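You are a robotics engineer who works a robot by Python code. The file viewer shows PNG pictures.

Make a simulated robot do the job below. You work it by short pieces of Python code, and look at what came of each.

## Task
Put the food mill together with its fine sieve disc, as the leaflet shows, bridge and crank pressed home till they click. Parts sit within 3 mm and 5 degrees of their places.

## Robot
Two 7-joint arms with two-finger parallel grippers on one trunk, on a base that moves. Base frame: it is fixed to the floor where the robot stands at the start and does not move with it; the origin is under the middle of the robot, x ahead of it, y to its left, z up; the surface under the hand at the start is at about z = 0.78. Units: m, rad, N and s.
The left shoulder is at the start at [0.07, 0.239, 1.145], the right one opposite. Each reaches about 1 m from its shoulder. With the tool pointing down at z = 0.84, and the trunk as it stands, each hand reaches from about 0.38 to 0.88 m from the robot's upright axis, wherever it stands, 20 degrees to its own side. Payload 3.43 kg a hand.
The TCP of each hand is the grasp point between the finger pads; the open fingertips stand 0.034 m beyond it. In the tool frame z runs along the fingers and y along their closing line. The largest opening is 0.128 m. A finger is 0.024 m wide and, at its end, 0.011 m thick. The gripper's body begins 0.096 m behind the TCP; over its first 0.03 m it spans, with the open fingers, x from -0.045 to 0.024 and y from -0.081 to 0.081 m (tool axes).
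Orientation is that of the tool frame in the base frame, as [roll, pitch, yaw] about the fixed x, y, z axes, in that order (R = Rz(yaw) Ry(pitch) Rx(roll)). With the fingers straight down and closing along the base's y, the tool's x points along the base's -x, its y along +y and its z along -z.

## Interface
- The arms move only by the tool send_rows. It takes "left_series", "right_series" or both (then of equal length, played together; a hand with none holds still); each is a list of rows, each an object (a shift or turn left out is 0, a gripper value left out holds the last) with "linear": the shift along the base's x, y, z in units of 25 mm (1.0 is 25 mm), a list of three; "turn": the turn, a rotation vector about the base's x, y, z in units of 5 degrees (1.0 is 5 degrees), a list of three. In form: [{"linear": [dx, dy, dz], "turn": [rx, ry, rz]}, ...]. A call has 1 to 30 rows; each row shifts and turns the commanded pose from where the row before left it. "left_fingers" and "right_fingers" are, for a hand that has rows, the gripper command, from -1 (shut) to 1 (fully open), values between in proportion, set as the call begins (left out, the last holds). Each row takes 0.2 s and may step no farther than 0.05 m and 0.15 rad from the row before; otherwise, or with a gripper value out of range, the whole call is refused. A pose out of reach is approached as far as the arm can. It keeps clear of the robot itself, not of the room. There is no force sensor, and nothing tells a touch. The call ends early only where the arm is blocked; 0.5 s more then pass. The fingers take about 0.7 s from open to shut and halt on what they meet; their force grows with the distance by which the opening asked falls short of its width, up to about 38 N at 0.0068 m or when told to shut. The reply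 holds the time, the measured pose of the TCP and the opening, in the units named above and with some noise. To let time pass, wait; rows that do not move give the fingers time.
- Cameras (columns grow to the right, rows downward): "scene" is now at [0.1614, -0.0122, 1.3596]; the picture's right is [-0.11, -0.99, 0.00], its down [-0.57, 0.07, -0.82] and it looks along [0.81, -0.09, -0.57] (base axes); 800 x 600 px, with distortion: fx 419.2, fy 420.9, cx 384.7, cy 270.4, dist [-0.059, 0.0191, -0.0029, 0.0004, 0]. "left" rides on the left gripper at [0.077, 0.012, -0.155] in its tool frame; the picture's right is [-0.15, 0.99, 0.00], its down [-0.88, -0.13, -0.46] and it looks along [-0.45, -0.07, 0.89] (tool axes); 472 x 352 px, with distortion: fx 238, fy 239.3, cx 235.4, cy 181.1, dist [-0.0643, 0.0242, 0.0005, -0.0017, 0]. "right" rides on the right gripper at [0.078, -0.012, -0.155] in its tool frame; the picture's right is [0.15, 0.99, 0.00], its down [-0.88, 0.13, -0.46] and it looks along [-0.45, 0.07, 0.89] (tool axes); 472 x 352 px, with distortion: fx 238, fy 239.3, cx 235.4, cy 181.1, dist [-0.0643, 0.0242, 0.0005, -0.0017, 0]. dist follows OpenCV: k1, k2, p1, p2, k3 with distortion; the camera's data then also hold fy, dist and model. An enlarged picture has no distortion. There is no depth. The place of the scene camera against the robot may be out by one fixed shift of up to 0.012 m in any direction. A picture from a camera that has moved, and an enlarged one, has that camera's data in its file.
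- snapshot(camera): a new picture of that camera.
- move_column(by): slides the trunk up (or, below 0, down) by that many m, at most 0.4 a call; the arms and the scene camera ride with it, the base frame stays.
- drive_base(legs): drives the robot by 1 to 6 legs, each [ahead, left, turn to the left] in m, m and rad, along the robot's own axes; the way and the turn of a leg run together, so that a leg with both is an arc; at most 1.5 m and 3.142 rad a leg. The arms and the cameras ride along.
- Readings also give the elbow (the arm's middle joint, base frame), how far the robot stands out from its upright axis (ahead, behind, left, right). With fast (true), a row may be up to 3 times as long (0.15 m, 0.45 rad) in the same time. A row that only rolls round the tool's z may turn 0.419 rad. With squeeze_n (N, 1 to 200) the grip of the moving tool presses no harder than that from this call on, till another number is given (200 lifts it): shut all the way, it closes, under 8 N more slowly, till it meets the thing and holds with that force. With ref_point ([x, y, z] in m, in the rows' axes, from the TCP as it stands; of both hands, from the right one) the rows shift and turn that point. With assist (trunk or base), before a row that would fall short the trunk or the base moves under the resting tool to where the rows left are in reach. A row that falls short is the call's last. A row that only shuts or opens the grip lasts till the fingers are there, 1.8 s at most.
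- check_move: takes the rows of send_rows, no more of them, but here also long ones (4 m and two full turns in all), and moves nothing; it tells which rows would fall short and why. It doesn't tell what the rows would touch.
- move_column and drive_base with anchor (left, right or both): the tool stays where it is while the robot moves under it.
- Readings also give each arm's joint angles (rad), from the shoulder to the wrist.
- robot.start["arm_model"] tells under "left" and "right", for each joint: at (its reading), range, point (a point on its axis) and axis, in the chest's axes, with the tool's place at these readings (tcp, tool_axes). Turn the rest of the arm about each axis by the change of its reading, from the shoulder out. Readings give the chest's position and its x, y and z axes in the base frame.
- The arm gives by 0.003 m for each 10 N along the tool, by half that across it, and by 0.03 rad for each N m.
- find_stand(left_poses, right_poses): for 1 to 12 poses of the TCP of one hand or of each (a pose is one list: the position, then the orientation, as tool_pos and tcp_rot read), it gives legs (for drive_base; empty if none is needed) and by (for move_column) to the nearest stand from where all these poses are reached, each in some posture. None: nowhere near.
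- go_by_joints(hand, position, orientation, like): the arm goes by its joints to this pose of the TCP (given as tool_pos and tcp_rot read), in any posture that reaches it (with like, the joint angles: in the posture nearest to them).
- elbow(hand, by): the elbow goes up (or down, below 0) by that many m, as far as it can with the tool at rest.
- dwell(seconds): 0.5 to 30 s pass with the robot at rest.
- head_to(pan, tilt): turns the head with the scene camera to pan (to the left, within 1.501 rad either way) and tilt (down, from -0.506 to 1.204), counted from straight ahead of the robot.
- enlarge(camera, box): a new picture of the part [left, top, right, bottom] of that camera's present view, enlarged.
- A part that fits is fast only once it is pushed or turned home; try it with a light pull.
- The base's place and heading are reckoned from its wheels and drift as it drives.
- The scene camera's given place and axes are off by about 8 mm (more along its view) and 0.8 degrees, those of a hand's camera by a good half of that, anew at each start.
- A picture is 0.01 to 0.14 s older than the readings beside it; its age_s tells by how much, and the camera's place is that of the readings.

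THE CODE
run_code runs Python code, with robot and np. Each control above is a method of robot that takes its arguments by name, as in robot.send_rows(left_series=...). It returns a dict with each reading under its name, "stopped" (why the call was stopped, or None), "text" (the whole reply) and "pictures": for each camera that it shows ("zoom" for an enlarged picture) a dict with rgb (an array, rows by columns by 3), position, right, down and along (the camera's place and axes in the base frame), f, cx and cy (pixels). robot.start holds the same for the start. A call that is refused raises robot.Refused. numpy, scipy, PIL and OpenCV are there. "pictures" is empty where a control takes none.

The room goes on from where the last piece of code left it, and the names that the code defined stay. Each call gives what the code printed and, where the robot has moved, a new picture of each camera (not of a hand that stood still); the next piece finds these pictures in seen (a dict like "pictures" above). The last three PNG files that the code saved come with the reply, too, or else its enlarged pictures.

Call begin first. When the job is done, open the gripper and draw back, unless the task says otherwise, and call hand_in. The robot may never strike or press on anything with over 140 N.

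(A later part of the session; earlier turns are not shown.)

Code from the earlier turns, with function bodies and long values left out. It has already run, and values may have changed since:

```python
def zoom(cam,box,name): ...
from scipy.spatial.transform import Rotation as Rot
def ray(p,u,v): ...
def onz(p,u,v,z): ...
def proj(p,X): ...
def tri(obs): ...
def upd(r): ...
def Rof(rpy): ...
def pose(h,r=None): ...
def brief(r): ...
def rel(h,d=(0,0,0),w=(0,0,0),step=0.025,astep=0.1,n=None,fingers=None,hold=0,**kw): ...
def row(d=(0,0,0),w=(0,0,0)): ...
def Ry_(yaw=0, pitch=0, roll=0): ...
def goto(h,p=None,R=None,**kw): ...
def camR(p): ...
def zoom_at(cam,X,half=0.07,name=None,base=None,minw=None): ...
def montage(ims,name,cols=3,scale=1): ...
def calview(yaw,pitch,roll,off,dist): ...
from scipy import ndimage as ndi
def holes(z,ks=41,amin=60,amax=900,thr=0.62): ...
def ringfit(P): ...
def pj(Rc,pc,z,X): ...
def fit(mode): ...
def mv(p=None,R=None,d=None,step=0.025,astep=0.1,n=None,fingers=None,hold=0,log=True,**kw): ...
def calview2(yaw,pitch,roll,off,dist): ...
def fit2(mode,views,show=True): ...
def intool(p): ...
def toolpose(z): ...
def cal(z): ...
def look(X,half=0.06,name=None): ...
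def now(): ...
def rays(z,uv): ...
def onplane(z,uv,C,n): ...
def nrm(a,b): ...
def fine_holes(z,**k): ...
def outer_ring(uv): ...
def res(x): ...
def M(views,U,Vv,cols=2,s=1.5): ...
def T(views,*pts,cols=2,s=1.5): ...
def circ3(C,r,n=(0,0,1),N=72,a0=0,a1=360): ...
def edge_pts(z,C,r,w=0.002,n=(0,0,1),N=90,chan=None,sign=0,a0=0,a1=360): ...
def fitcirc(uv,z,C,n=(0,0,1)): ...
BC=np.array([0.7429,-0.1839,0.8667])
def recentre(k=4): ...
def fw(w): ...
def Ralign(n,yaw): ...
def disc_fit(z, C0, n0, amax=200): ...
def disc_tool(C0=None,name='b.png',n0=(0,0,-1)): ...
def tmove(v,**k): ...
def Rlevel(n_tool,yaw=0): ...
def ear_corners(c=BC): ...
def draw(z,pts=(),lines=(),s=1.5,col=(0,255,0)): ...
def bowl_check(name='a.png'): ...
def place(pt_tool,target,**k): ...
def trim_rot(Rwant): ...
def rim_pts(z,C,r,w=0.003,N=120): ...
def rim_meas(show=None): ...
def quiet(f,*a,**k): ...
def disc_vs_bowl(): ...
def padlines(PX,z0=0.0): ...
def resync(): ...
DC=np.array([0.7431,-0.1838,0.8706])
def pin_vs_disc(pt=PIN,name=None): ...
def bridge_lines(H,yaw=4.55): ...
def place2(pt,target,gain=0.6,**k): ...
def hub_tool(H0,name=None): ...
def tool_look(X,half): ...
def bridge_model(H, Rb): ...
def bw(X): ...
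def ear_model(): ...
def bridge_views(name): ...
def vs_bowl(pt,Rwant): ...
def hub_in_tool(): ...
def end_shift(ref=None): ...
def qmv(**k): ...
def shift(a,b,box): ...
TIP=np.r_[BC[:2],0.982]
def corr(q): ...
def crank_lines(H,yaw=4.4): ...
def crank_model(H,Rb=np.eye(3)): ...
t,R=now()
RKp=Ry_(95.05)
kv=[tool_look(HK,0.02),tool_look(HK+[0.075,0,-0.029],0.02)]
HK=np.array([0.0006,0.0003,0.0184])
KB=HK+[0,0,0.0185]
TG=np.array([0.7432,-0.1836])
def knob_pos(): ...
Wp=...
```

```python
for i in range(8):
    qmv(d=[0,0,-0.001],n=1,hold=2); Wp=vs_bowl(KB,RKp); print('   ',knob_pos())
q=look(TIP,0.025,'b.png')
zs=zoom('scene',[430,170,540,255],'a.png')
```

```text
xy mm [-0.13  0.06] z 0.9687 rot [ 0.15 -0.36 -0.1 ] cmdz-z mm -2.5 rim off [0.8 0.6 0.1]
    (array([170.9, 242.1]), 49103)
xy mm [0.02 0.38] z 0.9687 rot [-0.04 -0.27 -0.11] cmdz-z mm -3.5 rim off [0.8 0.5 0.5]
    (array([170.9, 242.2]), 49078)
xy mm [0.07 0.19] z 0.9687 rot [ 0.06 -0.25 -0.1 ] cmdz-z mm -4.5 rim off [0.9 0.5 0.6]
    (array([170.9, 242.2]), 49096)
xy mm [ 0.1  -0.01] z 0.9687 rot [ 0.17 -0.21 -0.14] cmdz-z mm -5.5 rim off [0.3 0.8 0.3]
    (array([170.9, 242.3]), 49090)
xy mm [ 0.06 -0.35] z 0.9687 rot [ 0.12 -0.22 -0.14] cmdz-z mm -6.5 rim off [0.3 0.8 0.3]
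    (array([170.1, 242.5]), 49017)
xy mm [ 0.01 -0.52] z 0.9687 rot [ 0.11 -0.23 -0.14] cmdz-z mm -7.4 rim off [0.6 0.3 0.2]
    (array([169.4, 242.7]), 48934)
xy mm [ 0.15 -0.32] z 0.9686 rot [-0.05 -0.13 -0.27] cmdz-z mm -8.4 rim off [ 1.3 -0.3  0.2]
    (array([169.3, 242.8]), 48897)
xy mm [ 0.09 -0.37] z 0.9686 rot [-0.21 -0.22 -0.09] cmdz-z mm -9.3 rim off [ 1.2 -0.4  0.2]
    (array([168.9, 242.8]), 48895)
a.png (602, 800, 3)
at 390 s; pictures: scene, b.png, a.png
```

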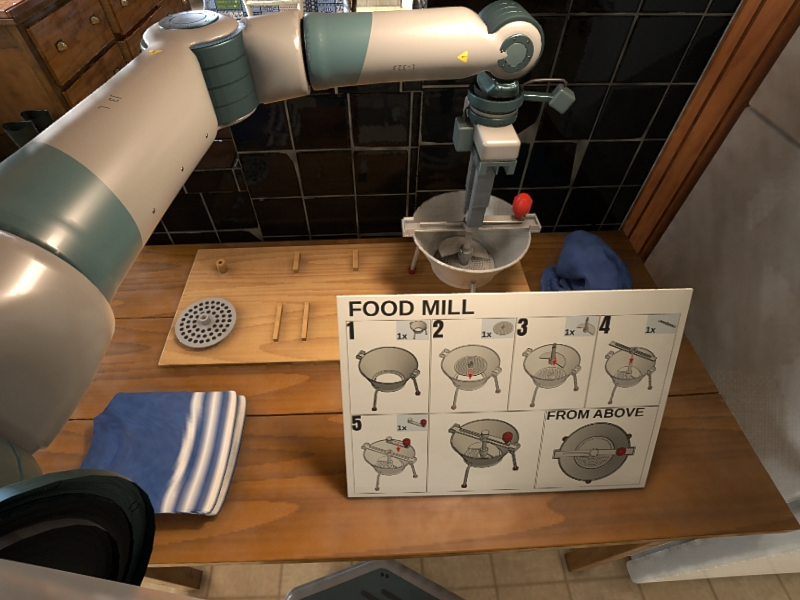

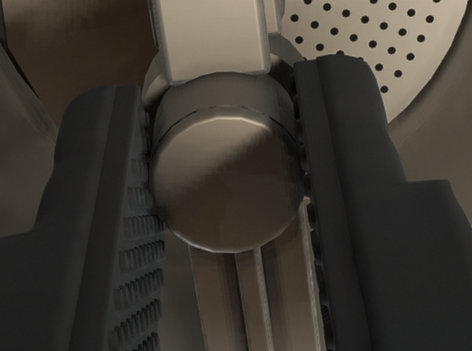

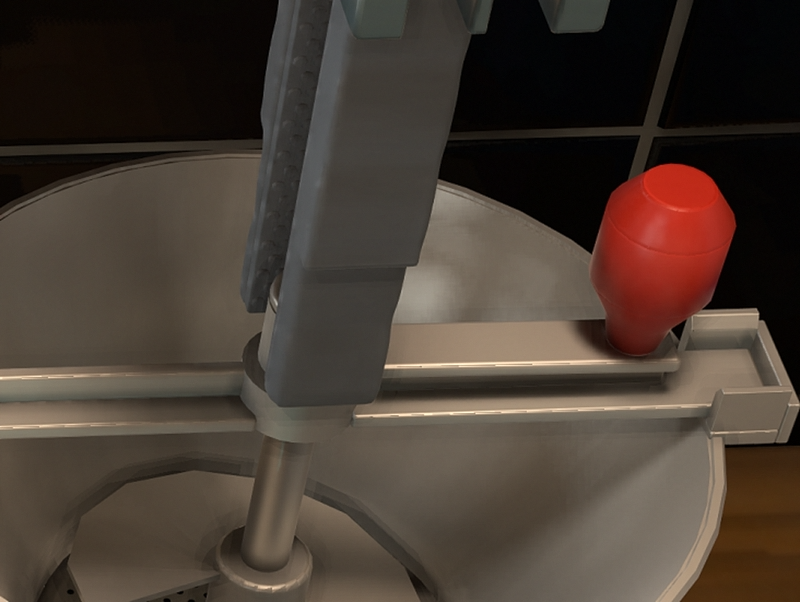

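```python
qmv(d=[0,0,0.009],step=0.002,hold=2); Wp=vs_bowl(KB,RKp)
s0=zoom('scene',[395,170,550,290],'a.png')
for i in range(6):
    qmv(d=[0,0,0.001],n=1,hold=2); Wp=vs_bowl(KB,RKp)
    s1=quiet(zoom,'scene',[395,170,550,290],'b.png')
    sh={nm:shift(s0,s1,b)[:2] for nm,b in dict(earL=(40,290,110,330),knob=(590,130,670,220),padhub=(325,365,410,440),blade=(215,385,290,440),disc=(380,455,470,490),wall=(40,70,140,130)).items()}; print('  ',sh)
    if sh['knob'][1]<=-8: break
NUP=i+1
```

```text
xy mm [ 0.11 -0.34] z 0.9686 rot [-0.19 -0.12 -0.16] cmdz-z mm -0.4 rim off [ 1.2 -0.4  0.2]
a.png (602, 800, 3)
xy mm [ 0.09 -0.28] z 0.9686 rot [-0.21 -0.12 -0.16] cmdz-z mm 0.6 rim off [ 1.3 -0.4  0.2]
   {'earL': (0, 0), 'knob': (0, 0), 'padhub': (0, 0), 'blade': (0, 0), 'disc': (0, 0), 'wall': (0, 0)}
xy mm [-0.22  0.29] z 0.9686 rot [-0.1   0.02 -0.07] cmdz-z mm 1.6 rim off [0.9 0.7 0.2]
   {'earL': (0, 0), 'knob': (-1, 0), 'padhub': (-2, 1), 'blade': (0, 0), 'disc': (0, 0), 'wall': (0, 0)}
xy mm [0.42 0.1 ] z 0.969 rot [ 0.09  0.15 -0.08] cmdz-z mm 2.2 rim off [0.7 0.5 0.1]
   {'earL': (0, 0), 'knob': (-1, -1), 'padhub': (-2, -1), 'blade': (-1, 0), 'disc': (-1, 0), 'wall': (0, 0)}
xy mm [-0.14  0.43] z 0.9711 rot [ 0.   -0.01 -0.06] cmdz-z mm 1.1 rim off [ 1.3 -0.2  0.1]
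   {'earL': (0, 0), 'knob': (0, -5), 'padhub': (-2, -4), 'blade': (-2, -4), 'disc': (-1, 0), 'wall': (0, 0)}
xy mm [-0.35  0.35] z 0.9717 rot [ 0.05  0.16 -0.13] cmdz-z mm 1.5 rim off [1.2 0.7 0.8]
   {'earL': (0, 0), 'knob': (-1, -1), 'padhub': (-1, -5), 'blade': (-2, -5), 'disc': (-1, 0), 'wall': (0, 0)}
xy mm [-0.65  0.11] z 0.9733 rot [ 0.05  0.04 -0.07] cmdz-z mm 0.9 rim off [ 0.1 -0.2  0.2]
   {'earL': (0, 0), 'knob': (1, -3), 'padhub': (0, -7), 'blade': (1, -8), 'disc': (-1, 0), 'wall': (0, 0)}
at 396 s; pictures: scene, left, a.png, b.png
```

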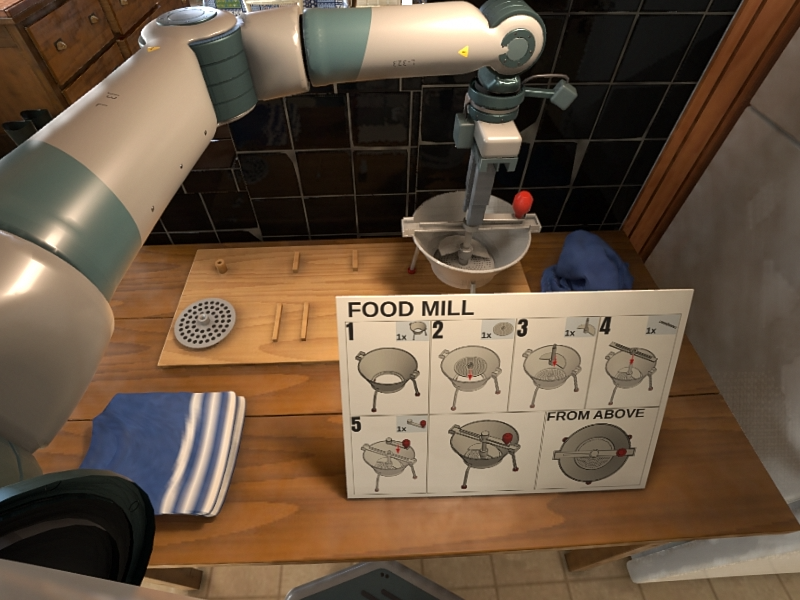

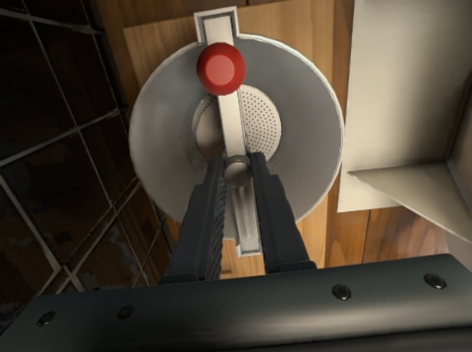

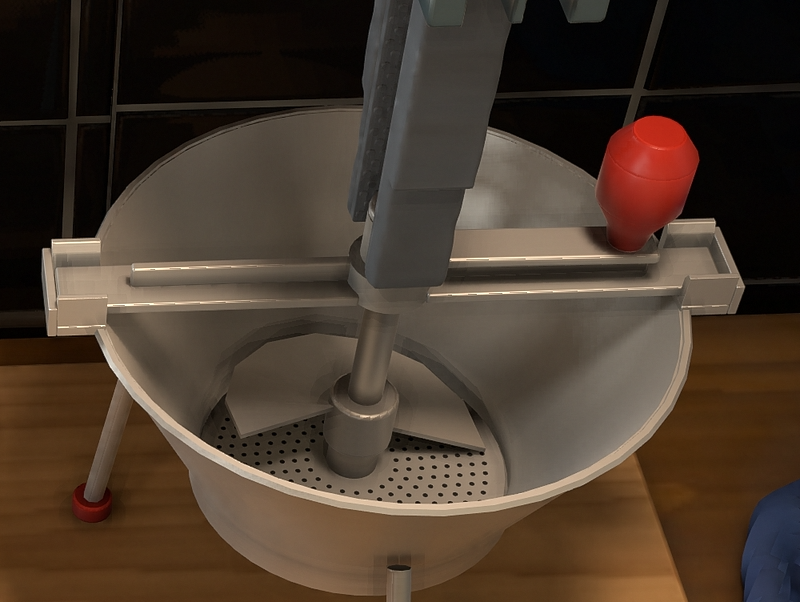

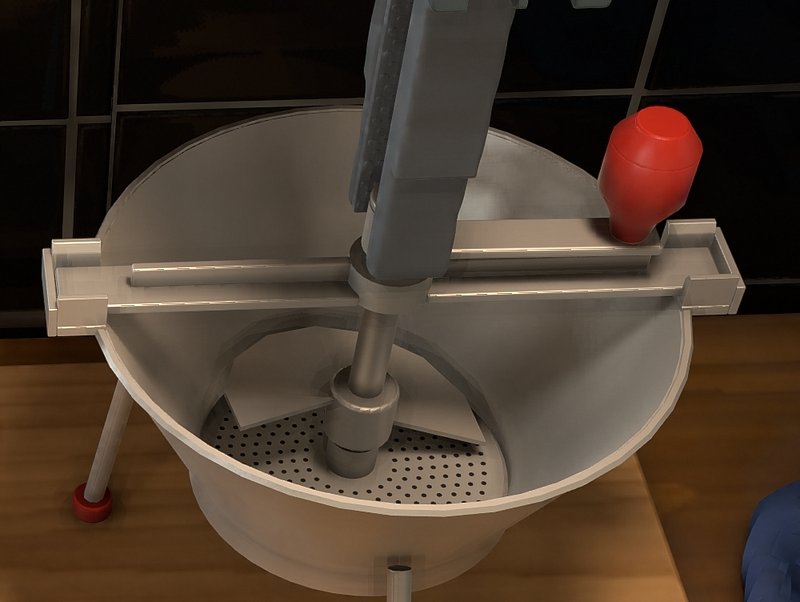

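```python
for i in range(6):
    qmv(d=np.r_[-(Wp[:2]-BC[:2])*0.3,-0.0015],n=1,hold=2); W2=vs_bowl(KB,RKp)
    st=(Wp[2]-W2[2]<0.0003) and W2[2]<0.9692; Wp=W2
    if st: break
qmv(d=[0,0,0.001],n=1,hold=1)
qmv(fingers=fw(0.05),n=1,hold=4)
mv(d=[0,0,0.07],step=0.008,hold=2)
FV=[];FD_=[]
for p,R in [(np.r_[BC[:2],1.08],Ry_(94.53)),(np.r_[BC[:2],1.09],Ry_(4.53))]:
    mv(p,R,hold=2,fingers=1); o=rim_meas(); q=look(np.r_[BC[:2],0.97],0.10); q['o']=o; FV.append(corr(q)); q=look(DC,0.06); q['o']=o; FD_.append(corr(q))
    print(disc_fit(FD_[-1],DC,[0,0,1]))
KH=np.r_[BC[:2],0.9871]
montage([draw(q,lines=crank_lines(KH,4.53-90)+bridge_lines(np.r_[BC[:2],0.9665],4.53)[2:]) for q in FV]+[draw(q,lines=crank_lines(KH,4.53-90)) for q in FD_],'b.png',cols=2)
zs=zoom('scene',[395,170,550,290],'a.png')
```

```text
xy mm [ 0.28 -0.38] z 0.9723 rot [ 0.17  0.22 -0.08] cmdz-z mm 0.4 rim off [ 0.7 -0.5  0.1]
xy mm [ 0.06 -0.5 ] z 0.9706 rot [ 0.06  0.09 -0.09] cmdz-z mm 0.6 rim off [-0.3  0.8 -0.1]
xy mm [-0.14  0.29] z 0.969 rot [ 0.03  0.1  -0.11] cmdz-z mm 0.7 rim off [1.6 0.2 0.4]
xy mm [-0.54  0.2 ] z 0.9687 rot [ 0.09 -0.09 -0.08] cmdz-z mm -0.4 rim off [ 1.3  0.4 -0.4]
xy mm [-0.2   0.03] z 0.9686 rot [ 0.18  0.15 -0.12] cmdz-z mm -1.9 rim off [1.  0.3 0.2]
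cmd [ 0.7445 -0.1841  1.0746] err mm [-0.8  0.3 -2. ] deg [-0.21  0.05 -0.17] grip 0.0501 
cmd [ 0.7429 -0.1839  1.08  ] err mm [-0.2 -0.7 -1.8] deg [-0.13  0.14 -0.24] grip 0.1279 
rim seen off by mm [ 0.08  0.4  -1.37] inl 93 / 95
disc fit: holes 124 inliers 121 median mm 0.025
(array([ 0.7427, -0.1834,  0.8718]), array([-0.0096,  0.0032,  0.9999]))
cmd [ 0.7429 -0.1839  1.09  ] err mm [-0.1  0.2 -0.6] deg [ 0.04 -0.11 -0.14] grip 0.1279 
rim seen off by mm [-0.15  0.11 -0.26] inl 88 / 91
disc fit: holes 162 inliers 160 median mm 0.023
(array([ 0.7426, -0.183 ,  0.8714]), array([-0.0043,  0.0018,  1.    ]))
a.png (602, 800, 3)
at 408 s; pictures: scene, left, b.png, a.png
```

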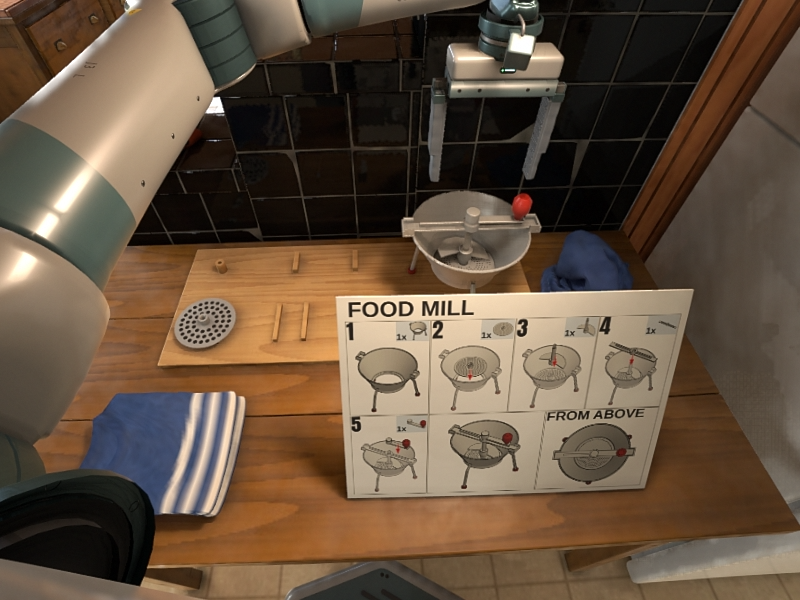

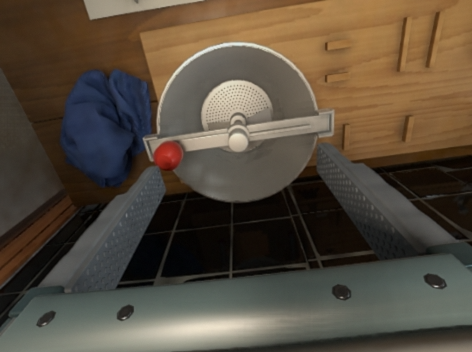

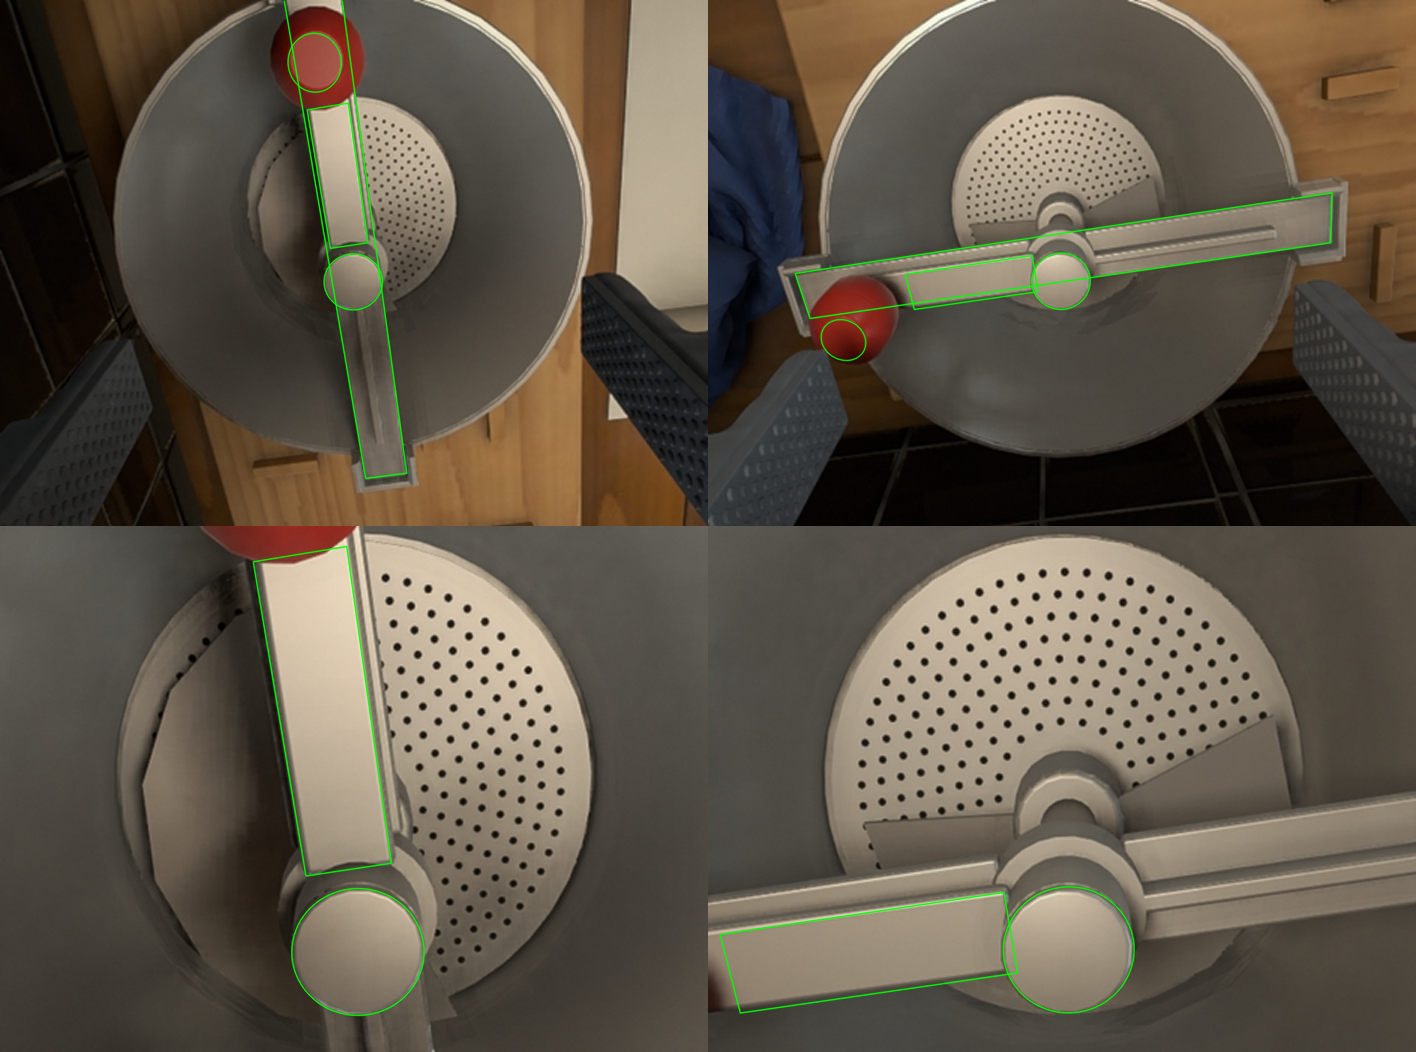

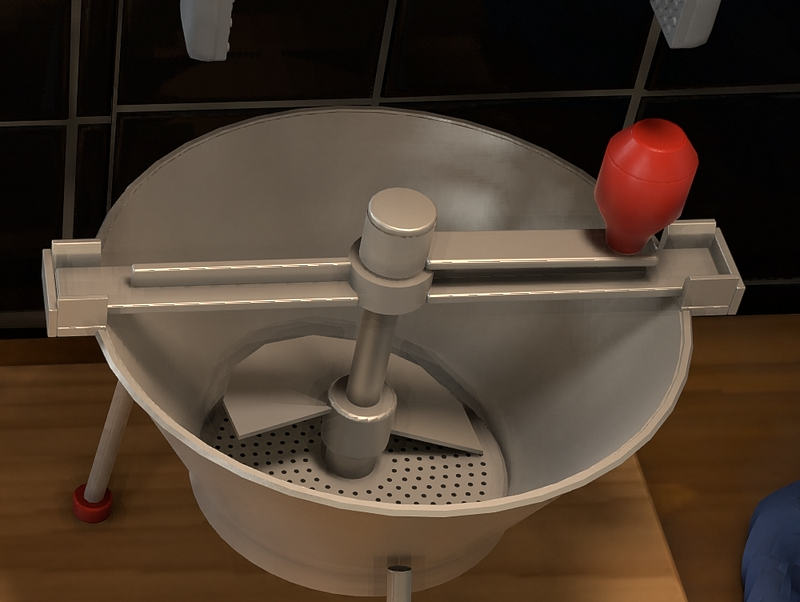

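```python
mv([0.72,0.05,1.10],Ry_(0),step=0.025)
mv([0.62,0.25,1.08],Ry_(0),step=0.025,hold=1)
a=zoom('scene',[395,170,550,290],'a.png')
r=upd(robot.dwell(seconds=3)); brief(r)
b=zoom('scene',[395,170,550,290],'a.png')
print({nm:shift(a,b,bx) for nm,bx in dict(ear=(40,240,110,330),knob=(590,110,700,220),hub=(345,180,440,300),pad=(325,365,410,470)).items()})
```

```text
cmd [0.72 0.05 1.1 ] err mm [-0.6 -0.3 -1.7] deg [0.26 0.29 0.03] grip 0.1279 
cmd [0.62 0.25 1.08] err mm [ 1.5  1.8 -0.5] deg [0.03 0.   0.03] grip 0.1279 
a.png (602, 800, 3)
t 417.1 stop None | L [0.6214, 0.2517, 1.0795] [-3.141, 0.0, -3.141] 0.1279 | R [0.1707, -0.4148, 1.2621] [-3.141, -0.003, 2.722] 0.1278
a.png (602, 800, 3)
{'ear': (0, 0, 1.0), 'knob': (0, 0, 1.0), 'hub': (0, 0, 1.0), 'pad': (0, 0, 1.0)}
at 417 s; pictures: scene, left, a.png
```

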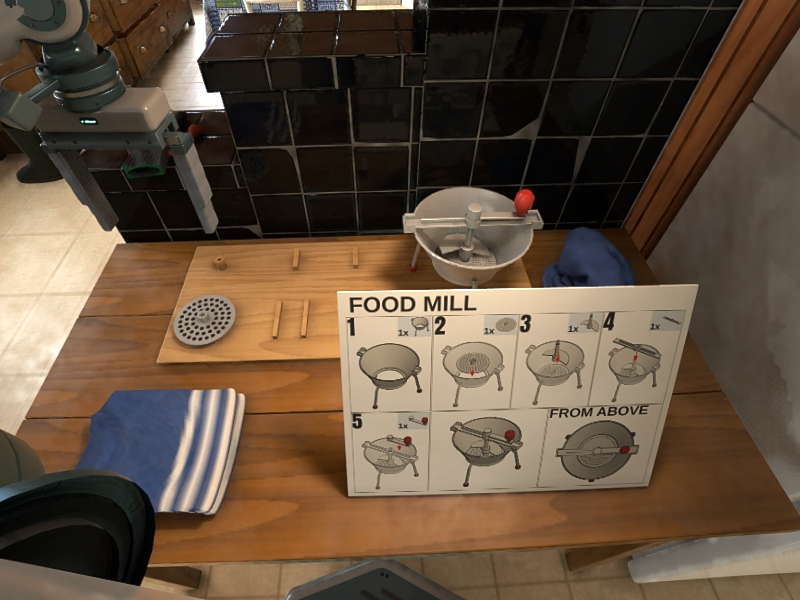

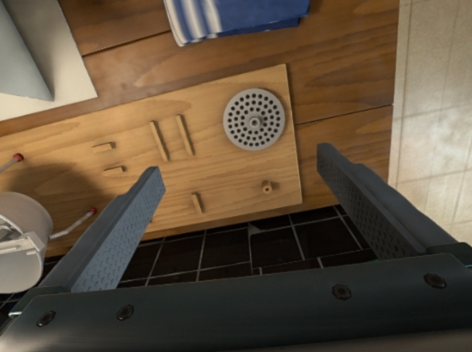

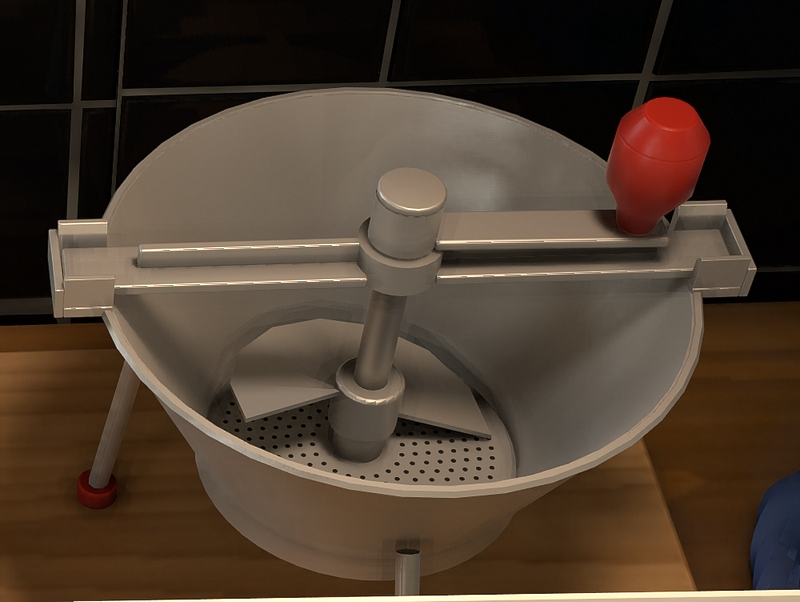

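Request:
hand_in()

```text
Handed in.
```

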